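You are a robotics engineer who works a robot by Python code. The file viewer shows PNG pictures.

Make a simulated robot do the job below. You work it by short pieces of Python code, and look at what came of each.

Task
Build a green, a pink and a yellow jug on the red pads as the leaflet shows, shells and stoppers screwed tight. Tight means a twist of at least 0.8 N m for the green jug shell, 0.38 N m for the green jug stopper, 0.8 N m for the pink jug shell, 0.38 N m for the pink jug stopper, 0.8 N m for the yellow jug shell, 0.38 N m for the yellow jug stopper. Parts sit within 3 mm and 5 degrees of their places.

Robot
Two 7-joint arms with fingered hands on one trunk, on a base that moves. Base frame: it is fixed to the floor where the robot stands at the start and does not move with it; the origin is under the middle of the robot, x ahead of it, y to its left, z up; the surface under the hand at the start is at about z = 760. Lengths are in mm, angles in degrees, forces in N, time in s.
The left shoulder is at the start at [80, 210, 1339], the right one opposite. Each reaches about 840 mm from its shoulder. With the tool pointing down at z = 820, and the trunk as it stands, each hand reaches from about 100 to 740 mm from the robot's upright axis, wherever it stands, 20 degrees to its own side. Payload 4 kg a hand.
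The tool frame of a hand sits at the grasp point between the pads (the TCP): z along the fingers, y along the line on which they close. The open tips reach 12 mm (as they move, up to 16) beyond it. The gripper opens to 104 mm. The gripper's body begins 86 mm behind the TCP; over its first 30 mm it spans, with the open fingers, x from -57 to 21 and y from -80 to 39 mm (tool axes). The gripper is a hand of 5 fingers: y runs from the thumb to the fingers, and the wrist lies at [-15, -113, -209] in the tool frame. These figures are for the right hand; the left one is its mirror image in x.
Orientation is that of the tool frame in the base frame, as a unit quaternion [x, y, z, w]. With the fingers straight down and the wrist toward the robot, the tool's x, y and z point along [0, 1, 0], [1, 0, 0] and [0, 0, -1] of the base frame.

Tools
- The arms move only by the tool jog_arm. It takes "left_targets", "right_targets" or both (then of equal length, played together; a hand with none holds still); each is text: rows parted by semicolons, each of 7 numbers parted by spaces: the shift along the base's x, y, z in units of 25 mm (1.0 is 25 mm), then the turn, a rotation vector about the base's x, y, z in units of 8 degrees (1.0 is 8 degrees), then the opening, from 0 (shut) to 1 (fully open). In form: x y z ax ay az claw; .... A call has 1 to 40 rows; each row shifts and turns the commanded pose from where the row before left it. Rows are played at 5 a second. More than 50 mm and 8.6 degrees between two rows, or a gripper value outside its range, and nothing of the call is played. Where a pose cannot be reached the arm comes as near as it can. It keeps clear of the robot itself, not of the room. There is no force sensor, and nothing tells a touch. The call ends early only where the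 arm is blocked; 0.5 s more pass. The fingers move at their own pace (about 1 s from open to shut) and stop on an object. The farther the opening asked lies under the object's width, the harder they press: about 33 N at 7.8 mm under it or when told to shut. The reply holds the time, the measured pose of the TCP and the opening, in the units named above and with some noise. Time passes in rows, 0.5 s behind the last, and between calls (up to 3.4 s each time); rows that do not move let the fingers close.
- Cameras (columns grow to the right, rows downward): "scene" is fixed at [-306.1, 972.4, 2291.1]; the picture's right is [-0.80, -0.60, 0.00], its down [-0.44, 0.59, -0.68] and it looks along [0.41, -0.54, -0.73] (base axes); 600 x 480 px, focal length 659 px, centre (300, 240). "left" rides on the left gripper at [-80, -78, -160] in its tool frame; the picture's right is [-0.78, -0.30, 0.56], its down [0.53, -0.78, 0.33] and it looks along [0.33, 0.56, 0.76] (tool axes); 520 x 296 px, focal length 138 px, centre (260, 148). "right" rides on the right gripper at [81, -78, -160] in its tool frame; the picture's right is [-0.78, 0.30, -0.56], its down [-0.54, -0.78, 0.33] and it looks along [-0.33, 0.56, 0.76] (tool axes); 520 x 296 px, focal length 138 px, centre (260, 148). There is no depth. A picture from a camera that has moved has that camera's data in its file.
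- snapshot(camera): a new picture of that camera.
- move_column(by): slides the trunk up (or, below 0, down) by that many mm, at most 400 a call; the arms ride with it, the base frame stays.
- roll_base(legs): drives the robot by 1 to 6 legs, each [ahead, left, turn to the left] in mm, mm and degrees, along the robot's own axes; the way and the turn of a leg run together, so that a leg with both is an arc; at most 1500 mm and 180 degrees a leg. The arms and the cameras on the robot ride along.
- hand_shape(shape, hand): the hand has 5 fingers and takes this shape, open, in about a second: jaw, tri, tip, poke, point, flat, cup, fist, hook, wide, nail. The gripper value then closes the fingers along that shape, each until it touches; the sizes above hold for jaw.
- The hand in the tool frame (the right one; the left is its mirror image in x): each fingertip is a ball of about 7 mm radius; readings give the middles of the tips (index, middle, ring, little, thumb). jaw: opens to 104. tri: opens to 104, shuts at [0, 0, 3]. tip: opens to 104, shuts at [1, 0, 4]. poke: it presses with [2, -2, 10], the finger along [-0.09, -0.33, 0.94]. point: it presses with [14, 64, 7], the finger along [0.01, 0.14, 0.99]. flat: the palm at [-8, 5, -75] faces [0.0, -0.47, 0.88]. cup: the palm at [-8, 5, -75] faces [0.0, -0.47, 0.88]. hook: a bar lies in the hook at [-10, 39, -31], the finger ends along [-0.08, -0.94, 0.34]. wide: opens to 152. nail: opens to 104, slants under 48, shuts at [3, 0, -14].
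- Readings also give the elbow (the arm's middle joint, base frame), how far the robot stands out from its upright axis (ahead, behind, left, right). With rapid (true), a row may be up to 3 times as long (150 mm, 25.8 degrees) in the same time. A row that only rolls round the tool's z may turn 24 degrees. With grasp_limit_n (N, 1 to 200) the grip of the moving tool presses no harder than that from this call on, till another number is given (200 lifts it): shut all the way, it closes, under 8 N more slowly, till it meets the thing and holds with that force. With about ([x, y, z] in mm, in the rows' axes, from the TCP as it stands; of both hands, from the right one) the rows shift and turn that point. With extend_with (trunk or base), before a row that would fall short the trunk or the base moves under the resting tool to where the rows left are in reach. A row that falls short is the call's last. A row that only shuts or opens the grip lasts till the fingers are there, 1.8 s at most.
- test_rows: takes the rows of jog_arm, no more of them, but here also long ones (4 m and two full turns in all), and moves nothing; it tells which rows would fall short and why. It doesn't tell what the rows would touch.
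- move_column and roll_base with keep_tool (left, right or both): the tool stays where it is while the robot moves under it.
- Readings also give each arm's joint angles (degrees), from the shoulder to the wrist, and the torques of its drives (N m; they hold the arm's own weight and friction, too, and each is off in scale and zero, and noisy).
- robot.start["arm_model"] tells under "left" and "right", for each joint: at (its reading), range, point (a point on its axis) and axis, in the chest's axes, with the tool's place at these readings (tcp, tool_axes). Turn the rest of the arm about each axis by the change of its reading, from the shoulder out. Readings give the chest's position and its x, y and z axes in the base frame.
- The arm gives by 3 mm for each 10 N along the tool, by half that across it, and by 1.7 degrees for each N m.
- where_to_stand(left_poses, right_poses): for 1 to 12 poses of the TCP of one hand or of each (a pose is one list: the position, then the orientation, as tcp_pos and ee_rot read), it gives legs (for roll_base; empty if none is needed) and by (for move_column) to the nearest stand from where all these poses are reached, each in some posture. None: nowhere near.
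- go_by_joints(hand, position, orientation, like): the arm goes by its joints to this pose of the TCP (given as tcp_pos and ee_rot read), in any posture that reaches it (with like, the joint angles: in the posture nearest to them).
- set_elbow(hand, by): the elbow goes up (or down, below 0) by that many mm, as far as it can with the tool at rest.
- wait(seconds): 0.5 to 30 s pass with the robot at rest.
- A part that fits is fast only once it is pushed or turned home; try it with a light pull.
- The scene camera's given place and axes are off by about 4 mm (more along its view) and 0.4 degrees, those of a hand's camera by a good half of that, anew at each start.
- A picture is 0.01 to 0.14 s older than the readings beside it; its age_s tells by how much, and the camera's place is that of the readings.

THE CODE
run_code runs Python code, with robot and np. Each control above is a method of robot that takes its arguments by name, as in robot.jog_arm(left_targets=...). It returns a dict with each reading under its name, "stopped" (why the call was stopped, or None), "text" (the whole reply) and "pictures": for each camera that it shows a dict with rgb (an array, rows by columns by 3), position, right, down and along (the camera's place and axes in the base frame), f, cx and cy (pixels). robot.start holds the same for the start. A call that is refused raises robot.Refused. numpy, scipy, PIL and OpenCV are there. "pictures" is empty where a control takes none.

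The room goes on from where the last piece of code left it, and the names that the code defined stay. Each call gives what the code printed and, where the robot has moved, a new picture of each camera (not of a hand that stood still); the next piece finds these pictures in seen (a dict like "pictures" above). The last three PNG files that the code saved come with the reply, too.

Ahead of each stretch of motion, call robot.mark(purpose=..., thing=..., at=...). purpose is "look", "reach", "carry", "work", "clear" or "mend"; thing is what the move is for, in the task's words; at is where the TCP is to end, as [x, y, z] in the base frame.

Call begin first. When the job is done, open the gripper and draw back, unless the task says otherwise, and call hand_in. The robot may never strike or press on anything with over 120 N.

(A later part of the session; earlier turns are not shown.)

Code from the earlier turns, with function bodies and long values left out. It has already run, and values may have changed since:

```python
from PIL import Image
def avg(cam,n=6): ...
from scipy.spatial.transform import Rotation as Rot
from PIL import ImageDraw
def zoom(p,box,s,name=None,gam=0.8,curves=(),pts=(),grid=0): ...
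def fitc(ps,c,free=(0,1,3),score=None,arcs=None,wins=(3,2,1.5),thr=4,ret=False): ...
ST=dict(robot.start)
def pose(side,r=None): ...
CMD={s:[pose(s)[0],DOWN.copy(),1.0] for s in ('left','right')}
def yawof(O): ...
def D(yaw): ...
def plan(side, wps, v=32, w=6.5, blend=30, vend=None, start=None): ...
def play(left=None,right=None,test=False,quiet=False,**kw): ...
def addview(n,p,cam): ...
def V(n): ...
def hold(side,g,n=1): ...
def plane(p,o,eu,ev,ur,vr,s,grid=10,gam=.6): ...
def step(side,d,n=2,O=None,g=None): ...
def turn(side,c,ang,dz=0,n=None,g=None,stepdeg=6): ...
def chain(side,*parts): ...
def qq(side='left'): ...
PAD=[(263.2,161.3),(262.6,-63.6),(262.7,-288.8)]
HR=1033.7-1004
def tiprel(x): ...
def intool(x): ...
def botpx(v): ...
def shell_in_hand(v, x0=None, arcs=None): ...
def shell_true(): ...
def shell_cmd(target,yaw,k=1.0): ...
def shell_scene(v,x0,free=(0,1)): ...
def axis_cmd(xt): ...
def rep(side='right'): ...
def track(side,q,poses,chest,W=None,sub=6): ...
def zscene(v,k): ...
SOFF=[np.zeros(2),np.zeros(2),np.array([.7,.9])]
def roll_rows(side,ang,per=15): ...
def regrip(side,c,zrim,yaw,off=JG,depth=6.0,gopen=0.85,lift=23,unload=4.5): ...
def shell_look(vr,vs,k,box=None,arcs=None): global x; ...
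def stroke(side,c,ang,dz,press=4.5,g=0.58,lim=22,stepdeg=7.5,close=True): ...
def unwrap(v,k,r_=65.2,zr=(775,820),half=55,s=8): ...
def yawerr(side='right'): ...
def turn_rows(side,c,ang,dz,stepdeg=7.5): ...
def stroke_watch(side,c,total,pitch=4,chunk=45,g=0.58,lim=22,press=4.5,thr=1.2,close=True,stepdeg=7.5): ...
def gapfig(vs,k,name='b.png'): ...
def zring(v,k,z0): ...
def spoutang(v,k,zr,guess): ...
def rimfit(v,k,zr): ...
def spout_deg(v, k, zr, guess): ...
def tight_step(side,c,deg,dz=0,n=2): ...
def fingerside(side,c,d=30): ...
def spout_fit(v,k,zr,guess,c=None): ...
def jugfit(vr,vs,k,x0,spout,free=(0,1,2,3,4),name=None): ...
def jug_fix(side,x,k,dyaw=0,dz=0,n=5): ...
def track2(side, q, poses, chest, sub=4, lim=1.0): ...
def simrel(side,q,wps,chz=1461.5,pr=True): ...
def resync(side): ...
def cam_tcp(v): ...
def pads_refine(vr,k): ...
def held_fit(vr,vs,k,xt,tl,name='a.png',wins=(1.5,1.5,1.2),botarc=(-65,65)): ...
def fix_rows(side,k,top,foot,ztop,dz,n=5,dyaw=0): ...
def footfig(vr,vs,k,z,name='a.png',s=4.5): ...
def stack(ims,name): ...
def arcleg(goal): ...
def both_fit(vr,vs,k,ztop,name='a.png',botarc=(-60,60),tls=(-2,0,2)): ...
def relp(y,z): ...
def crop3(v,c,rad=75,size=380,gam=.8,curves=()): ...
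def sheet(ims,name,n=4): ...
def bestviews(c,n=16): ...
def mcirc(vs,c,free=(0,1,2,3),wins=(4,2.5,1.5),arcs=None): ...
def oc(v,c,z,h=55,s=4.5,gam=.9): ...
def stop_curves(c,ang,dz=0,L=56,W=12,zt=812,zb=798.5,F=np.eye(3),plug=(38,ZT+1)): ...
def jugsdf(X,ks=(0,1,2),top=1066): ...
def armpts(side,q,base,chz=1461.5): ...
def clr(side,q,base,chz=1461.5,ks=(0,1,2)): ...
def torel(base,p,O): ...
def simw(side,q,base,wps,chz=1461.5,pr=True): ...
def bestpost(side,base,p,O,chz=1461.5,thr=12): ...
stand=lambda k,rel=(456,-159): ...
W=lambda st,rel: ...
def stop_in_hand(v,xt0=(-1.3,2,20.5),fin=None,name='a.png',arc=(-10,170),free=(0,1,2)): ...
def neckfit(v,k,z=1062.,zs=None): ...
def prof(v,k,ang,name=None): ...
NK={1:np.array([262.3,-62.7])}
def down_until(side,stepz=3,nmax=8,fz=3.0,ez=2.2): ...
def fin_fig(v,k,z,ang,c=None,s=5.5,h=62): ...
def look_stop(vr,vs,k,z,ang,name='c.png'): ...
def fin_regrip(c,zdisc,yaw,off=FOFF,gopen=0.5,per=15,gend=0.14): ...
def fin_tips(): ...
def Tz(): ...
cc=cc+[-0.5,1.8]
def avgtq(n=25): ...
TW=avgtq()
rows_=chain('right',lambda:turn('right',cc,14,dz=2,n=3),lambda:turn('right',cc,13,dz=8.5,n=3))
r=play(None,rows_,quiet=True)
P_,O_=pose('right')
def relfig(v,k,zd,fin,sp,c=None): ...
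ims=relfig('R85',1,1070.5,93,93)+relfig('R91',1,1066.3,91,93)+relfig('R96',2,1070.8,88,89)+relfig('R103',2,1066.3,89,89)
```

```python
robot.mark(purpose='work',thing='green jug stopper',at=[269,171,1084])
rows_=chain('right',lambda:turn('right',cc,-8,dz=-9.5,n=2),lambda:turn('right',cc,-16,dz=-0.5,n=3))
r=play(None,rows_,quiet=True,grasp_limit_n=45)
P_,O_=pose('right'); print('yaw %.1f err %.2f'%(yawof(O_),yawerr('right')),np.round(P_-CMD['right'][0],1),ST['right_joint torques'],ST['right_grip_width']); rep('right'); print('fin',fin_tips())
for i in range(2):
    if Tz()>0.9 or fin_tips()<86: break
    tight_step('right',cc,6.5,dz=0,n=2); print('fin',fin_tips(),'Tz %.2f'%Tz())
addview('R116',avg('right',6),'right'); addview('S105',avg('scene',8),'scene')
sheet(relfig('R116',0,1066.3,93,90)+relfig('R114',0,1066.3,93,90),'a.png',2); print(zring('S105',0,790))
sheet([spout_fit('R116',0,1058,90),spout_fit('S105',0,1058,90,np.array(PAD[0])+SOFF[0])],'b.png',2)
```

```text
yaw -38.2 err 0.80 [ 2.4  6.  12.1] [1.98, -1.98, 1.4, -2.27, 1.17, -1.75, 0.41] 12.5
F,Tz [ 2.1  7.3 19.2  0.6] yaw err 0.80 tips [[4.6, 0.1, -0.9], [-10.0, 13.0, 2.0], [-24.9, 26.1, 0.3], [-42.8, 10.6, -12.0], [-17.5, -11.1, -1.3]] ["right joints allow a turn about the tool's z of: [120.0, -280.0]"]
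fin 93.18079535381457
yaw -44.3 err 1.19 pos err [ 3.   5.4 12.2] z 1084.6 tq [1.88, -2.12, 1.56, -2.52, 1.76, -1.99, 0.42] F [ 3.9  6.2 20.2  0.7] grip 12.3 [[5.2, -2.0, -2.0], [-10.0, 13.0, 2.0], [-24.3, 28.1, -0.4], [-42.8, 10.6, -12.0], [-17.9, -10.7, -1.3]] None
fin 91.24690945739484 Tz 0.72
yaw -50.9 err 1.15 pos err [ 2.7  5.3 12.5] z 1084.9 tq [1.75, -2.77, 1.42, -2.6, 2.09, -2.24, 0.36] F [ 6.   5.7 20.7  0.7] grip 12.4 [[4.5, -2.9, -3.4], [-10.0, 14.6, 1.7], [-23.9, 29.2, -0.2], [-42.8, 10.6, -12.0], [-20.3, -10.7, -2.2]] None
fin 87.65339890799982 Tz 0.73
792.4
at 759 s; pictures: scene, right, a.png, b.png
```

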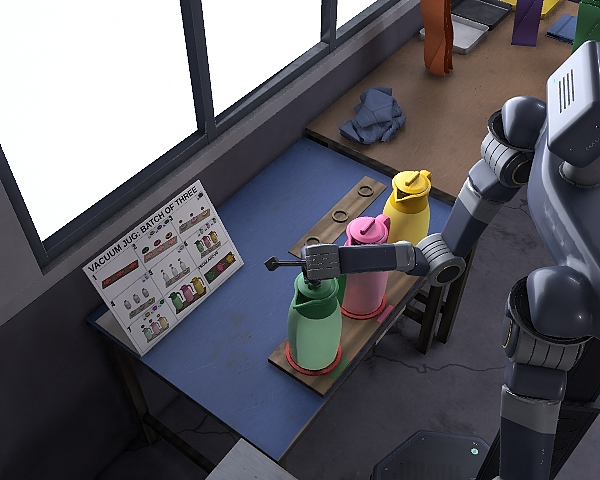

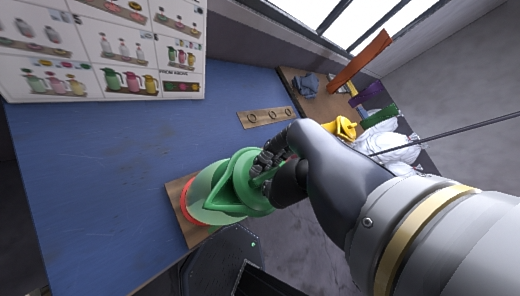

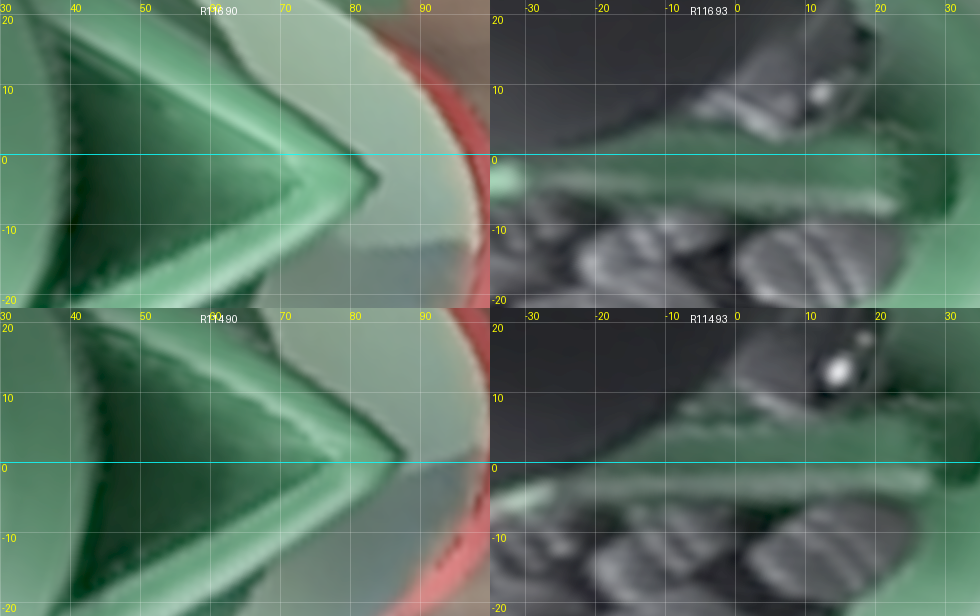

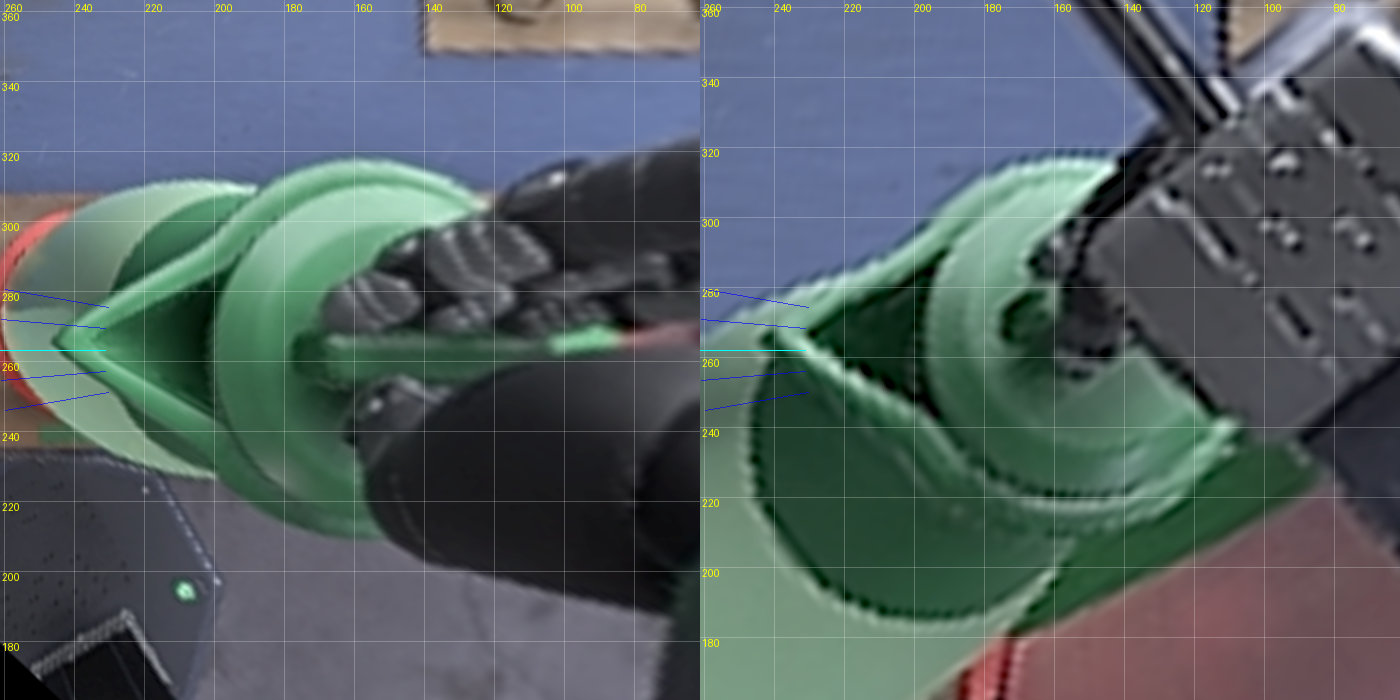

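```python
rows_=chain('right',lambda:turn('right',cc,13,dz=2,n=3),lambda:turn('right',cc,12,dz=8,n=3))
rows_=[[a+np.array([-0.5,1.5,0])*(i+1)/6,b_,c_] for i,(a,b_,c_) in enumerate(rows_)]
r=play(None,rows_,quiet=True)
P_,O_=pose('right'); print('yaw %.1f err %.2f'%(yawof(O_),yawerr('right')),np.round(P_-CMD['right'][0],1),ST['right_joint torques'],ST['right_grip_width']); rep('right'); print('fin',fin_tips())
addview('R117',avg('right',6),'right'); addview('S106',avg('scene',8),'scene')
sheet(relfig('R117',0,1066.3,90,90),'a.png',2); print(zring('S106',0,790))
sheet([spout_fit('R117',0,1058,90),spout_fit('S106',0,1058,90,np.array(PAD[0])+SOFF[0])],'b.png',2)
```

```text
yaw -27.2 err -0.23 [0.4 2.3 4.1] [1.25, 4.48, 0.0, 1.56, -0.16, -0.43, -0.1] 11.8
F,Tz [-0.4  6.7  5.9 -0.2] yaw err -0.23 tips [[5.2, 3.6, 0.2], [-10.6, 13.1, 3.1], [-27.6, 22.9, -0.1], [-42.8, 10.6, -12.0], [-14.3, -10.8, -1.3]] ["right joints allow a turn about the tool's z of: [130.0, -270.0]"]
fin 93.23135338876544
793.1
at 761 s; pictures: scene, right, a.png, b.png
```

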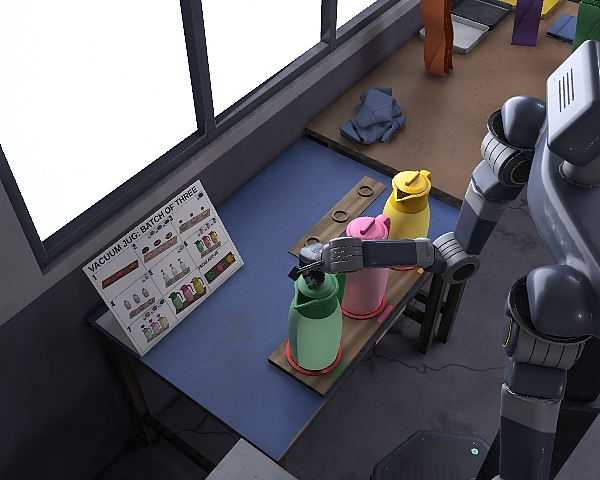

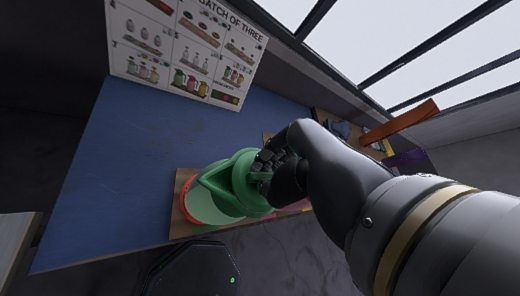

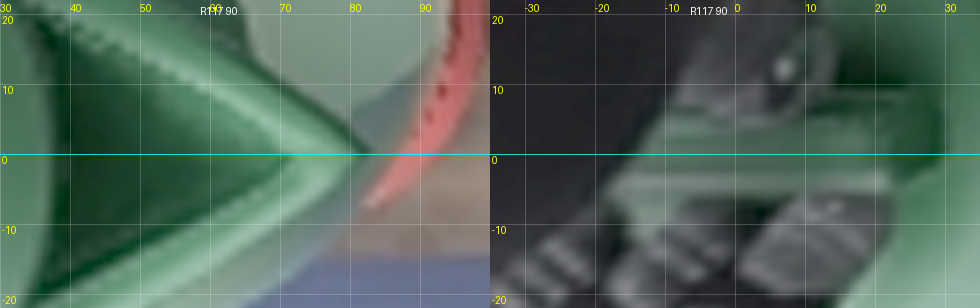

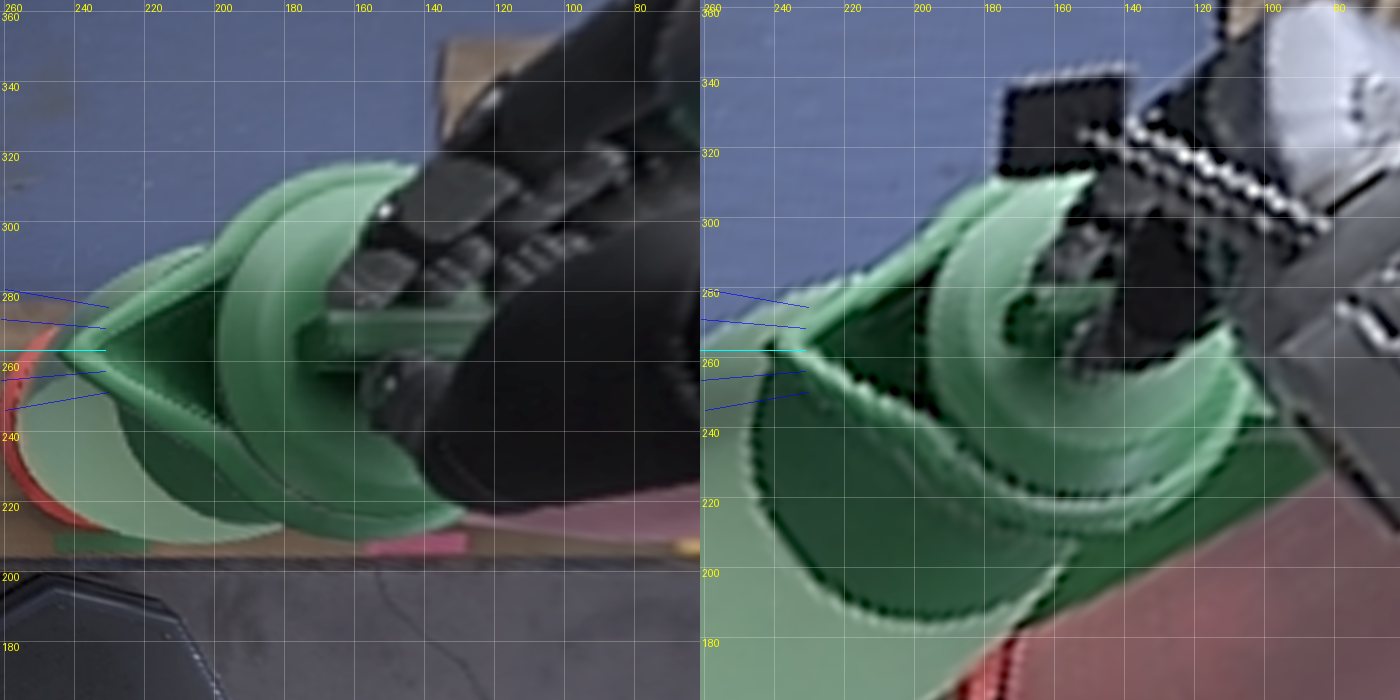

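```python
b=np.array(ST['robot x, y, heading'],float); fin_=np.array([150,105,1175.])
robot.mark(purpose='clear',thing='green jug stopper',at=[float(v) for v in fin_])
rows_=chain('right',lambda:step('right',(0,4,2.5),2),lambda:hold('right',0.45,1))
p=rows_[-1][0]
rows_+=plan('right',[(p+[0,0,45],None,None,14),(np.array([225,150,1168.]),D(-5),None,22),(fin_,D(15),0.6,22)],w=7,start=rows_[-1])
out=track2('right',qq('right'),[torel(b,a[0],a[1]) for a in rows_],np.array([2.5,0,1461.5])); print(np.round(out[-1][0]),max(o[2] for o in out))
r=play(None,rows_,test=True)
if 'every row is in reach' in r['text']:
    r=play(None,rows_); print(r['stopped'],'out of reach' in r['text'],ST['right_fingertips'])
addview('R118',avg('right',6),'right'); addview('S107',avg('scene',10),'scene'); addview('L63',avg('left',6),'left')
print([zring('S107',k,790) for k in range(3)])
```

```text
[ -18.   -6.  -11.  138.  -26. -103.   31.] 1.163755843190026e-05
16 rows; every row is in reach
right fingertips at the last pose, as now bent (base frame): [[152.0, 111.0, 1173.0], [165.0, 98.0, 1171.0], [179.0, 85.0, 1174.0], [171.0, 67.0, 1185.0], [143.0, 89.0, 1174.0]]
t 766.3 stopped: None
right tcp [ 150.1  104.9 1174.4] yaw 14.6 err [ 0.1 -0.1 -0.6] rot err [ 0.4 -0.3 -0.4] grip 91.6 
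   q [-18.2, -6.8, -10.7, 138.7, -26.6, -101.6, 31.6] elbow [-70.9, -120.9, 1167.1] 
   tq [-0.33, 1.99, -0.95, 3.67, -0.47, 0.91, 0.2]
chest [-210.3, 67.8, 1462.6] base [-211.7, 67.6, 30.4]
None False [[7.3, 52.9, 3.9], [-11.5, 52.3, 4.7], [-27.4, 52.3, 1.5], [-43.1, 52.8, -17.0], [-0.6, -54.4, 2.8]]
[788.8, 789.3, 789.8]
at 766 s; pictures: scene, right
```

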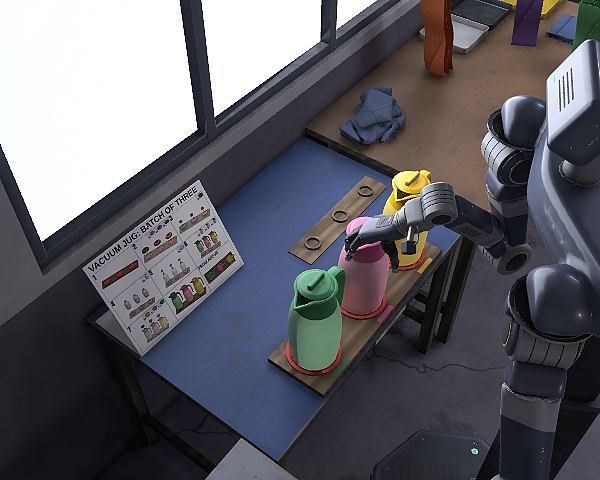

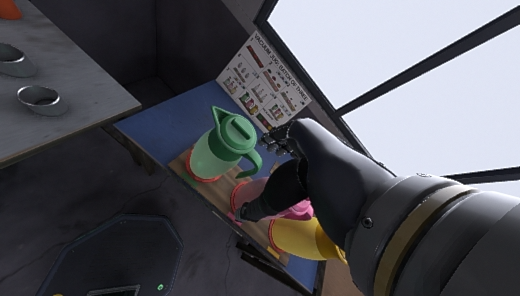

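```python
x=jugfit('R118','S107',0,np.r_[PAD[0],1062-HR,0,0],90)
p=V('R118'); print('green rim',fitc(p,(*PAD[0],1062,53),free=(0,1),arcs=[(135,235),(-50,40)],wins=(3,2,1.3)))
sheet([spout_fit('R118',0,1058,90),fin_fig('R118',0,1087.5,90),fin_fig('S107',0,1087.5,90,NK[0]+SOFF[0]),fin_fig('S107',2,1087.5,90,NK[2]+SOFF[2])],'a.png',2)
s0=robot.start['pictures']['scene']['rgb']; s1=V('S107')['rgb']
Image.fromarray(np.hstack([s0,np.clip(s1,0,255).astype(np.uint8)])).resize((1680,672),Image.LANCZOS).save('b.png')
sheet([zoom(V('S107'),(250,150,480,410),3.4),zoom(V('R109'),(0,0,215,105),3.6)],'c.png',2)
```

```text
R118 S107 top [  -3.5    0.8 1063. ] foot [  0.    0.7 790.6] tilt [-0.  -0.7] (85, 0.69)
green rim (array([ 270.9,  161.9, 1062. ,   53. ]), (64, 0.54))
at 766 s; pictures: a.png, b.png, c.png
```

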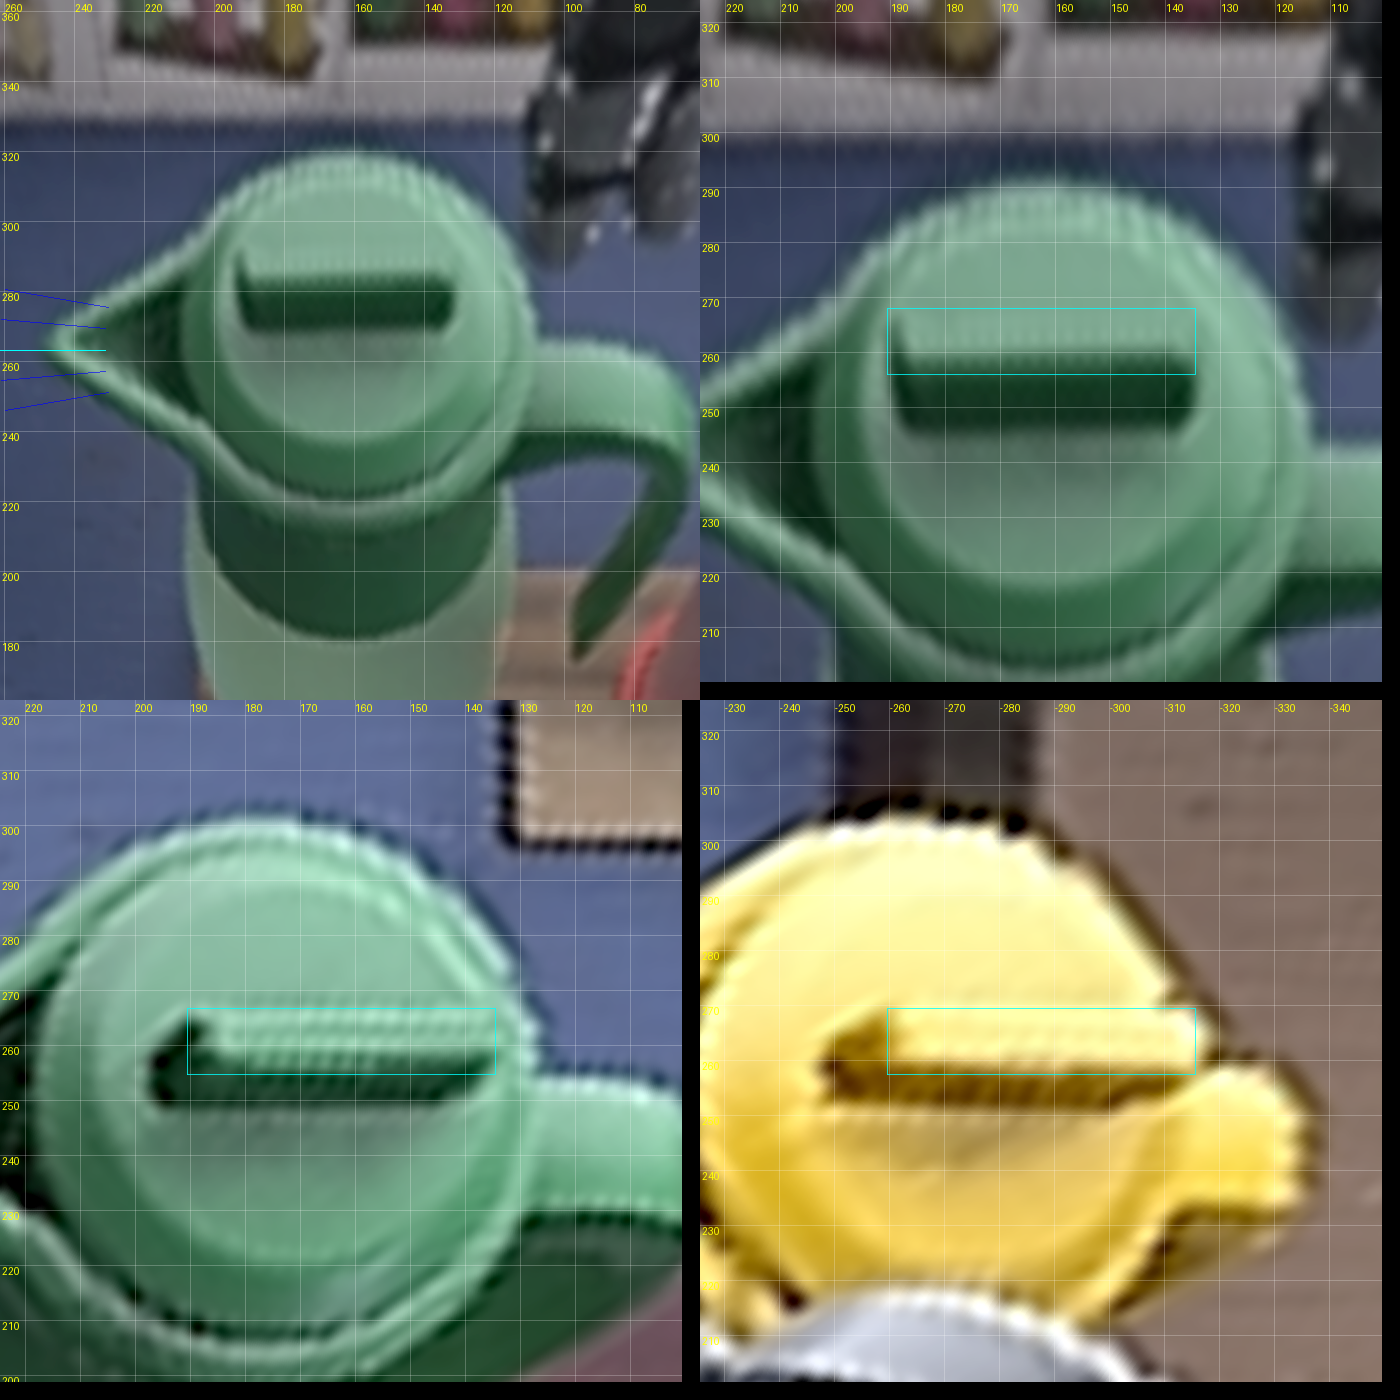

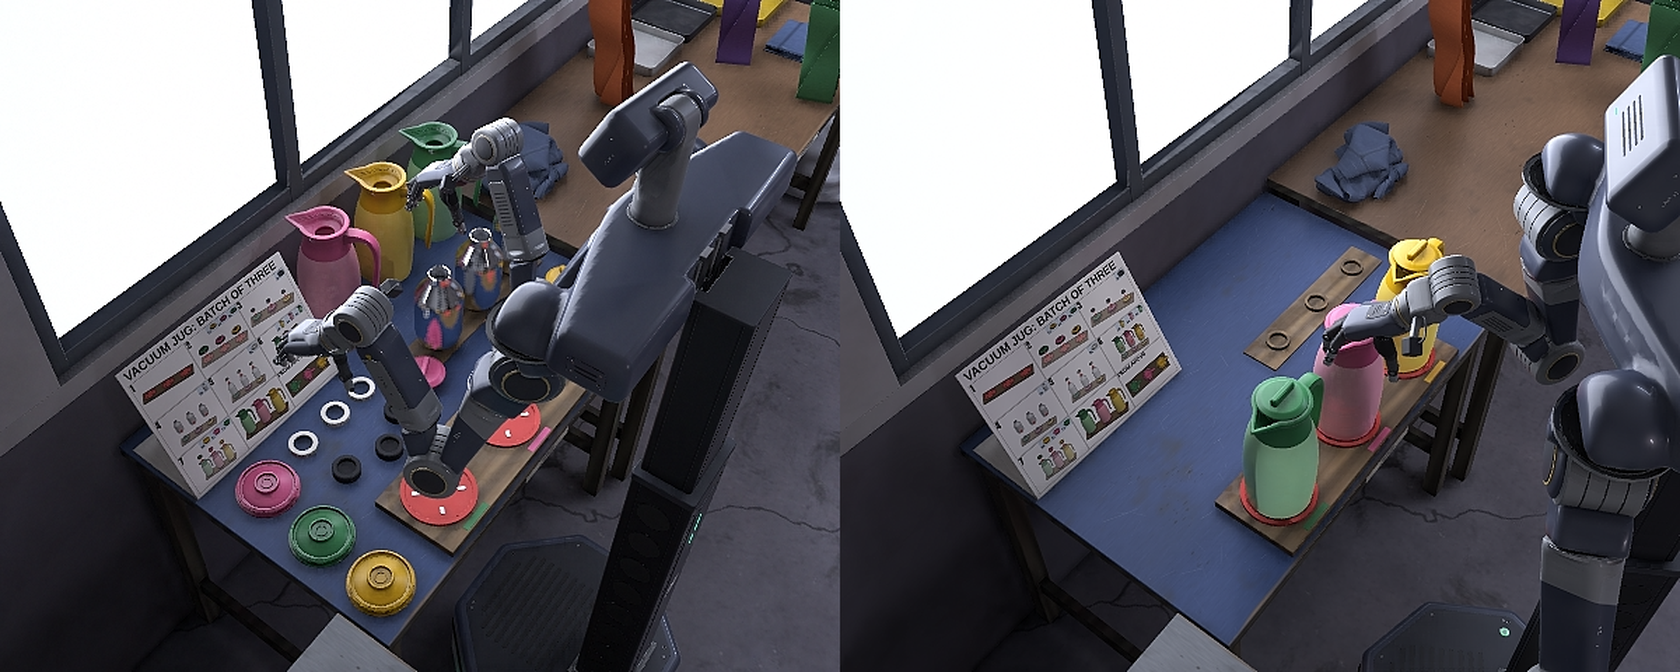

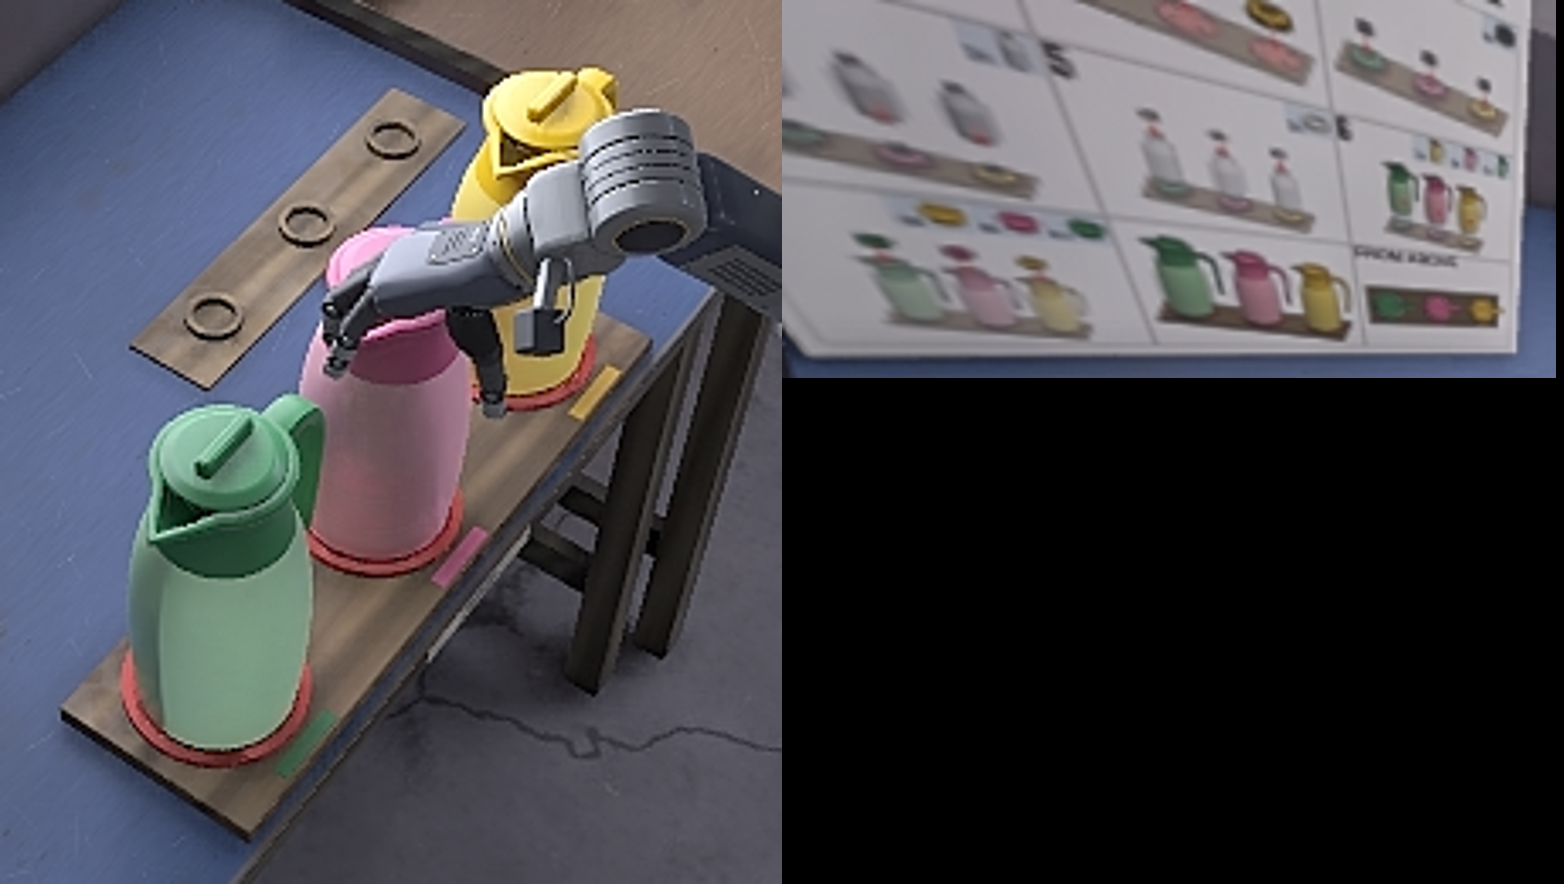

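Request:
hand_in()

```text
Handed in.
```

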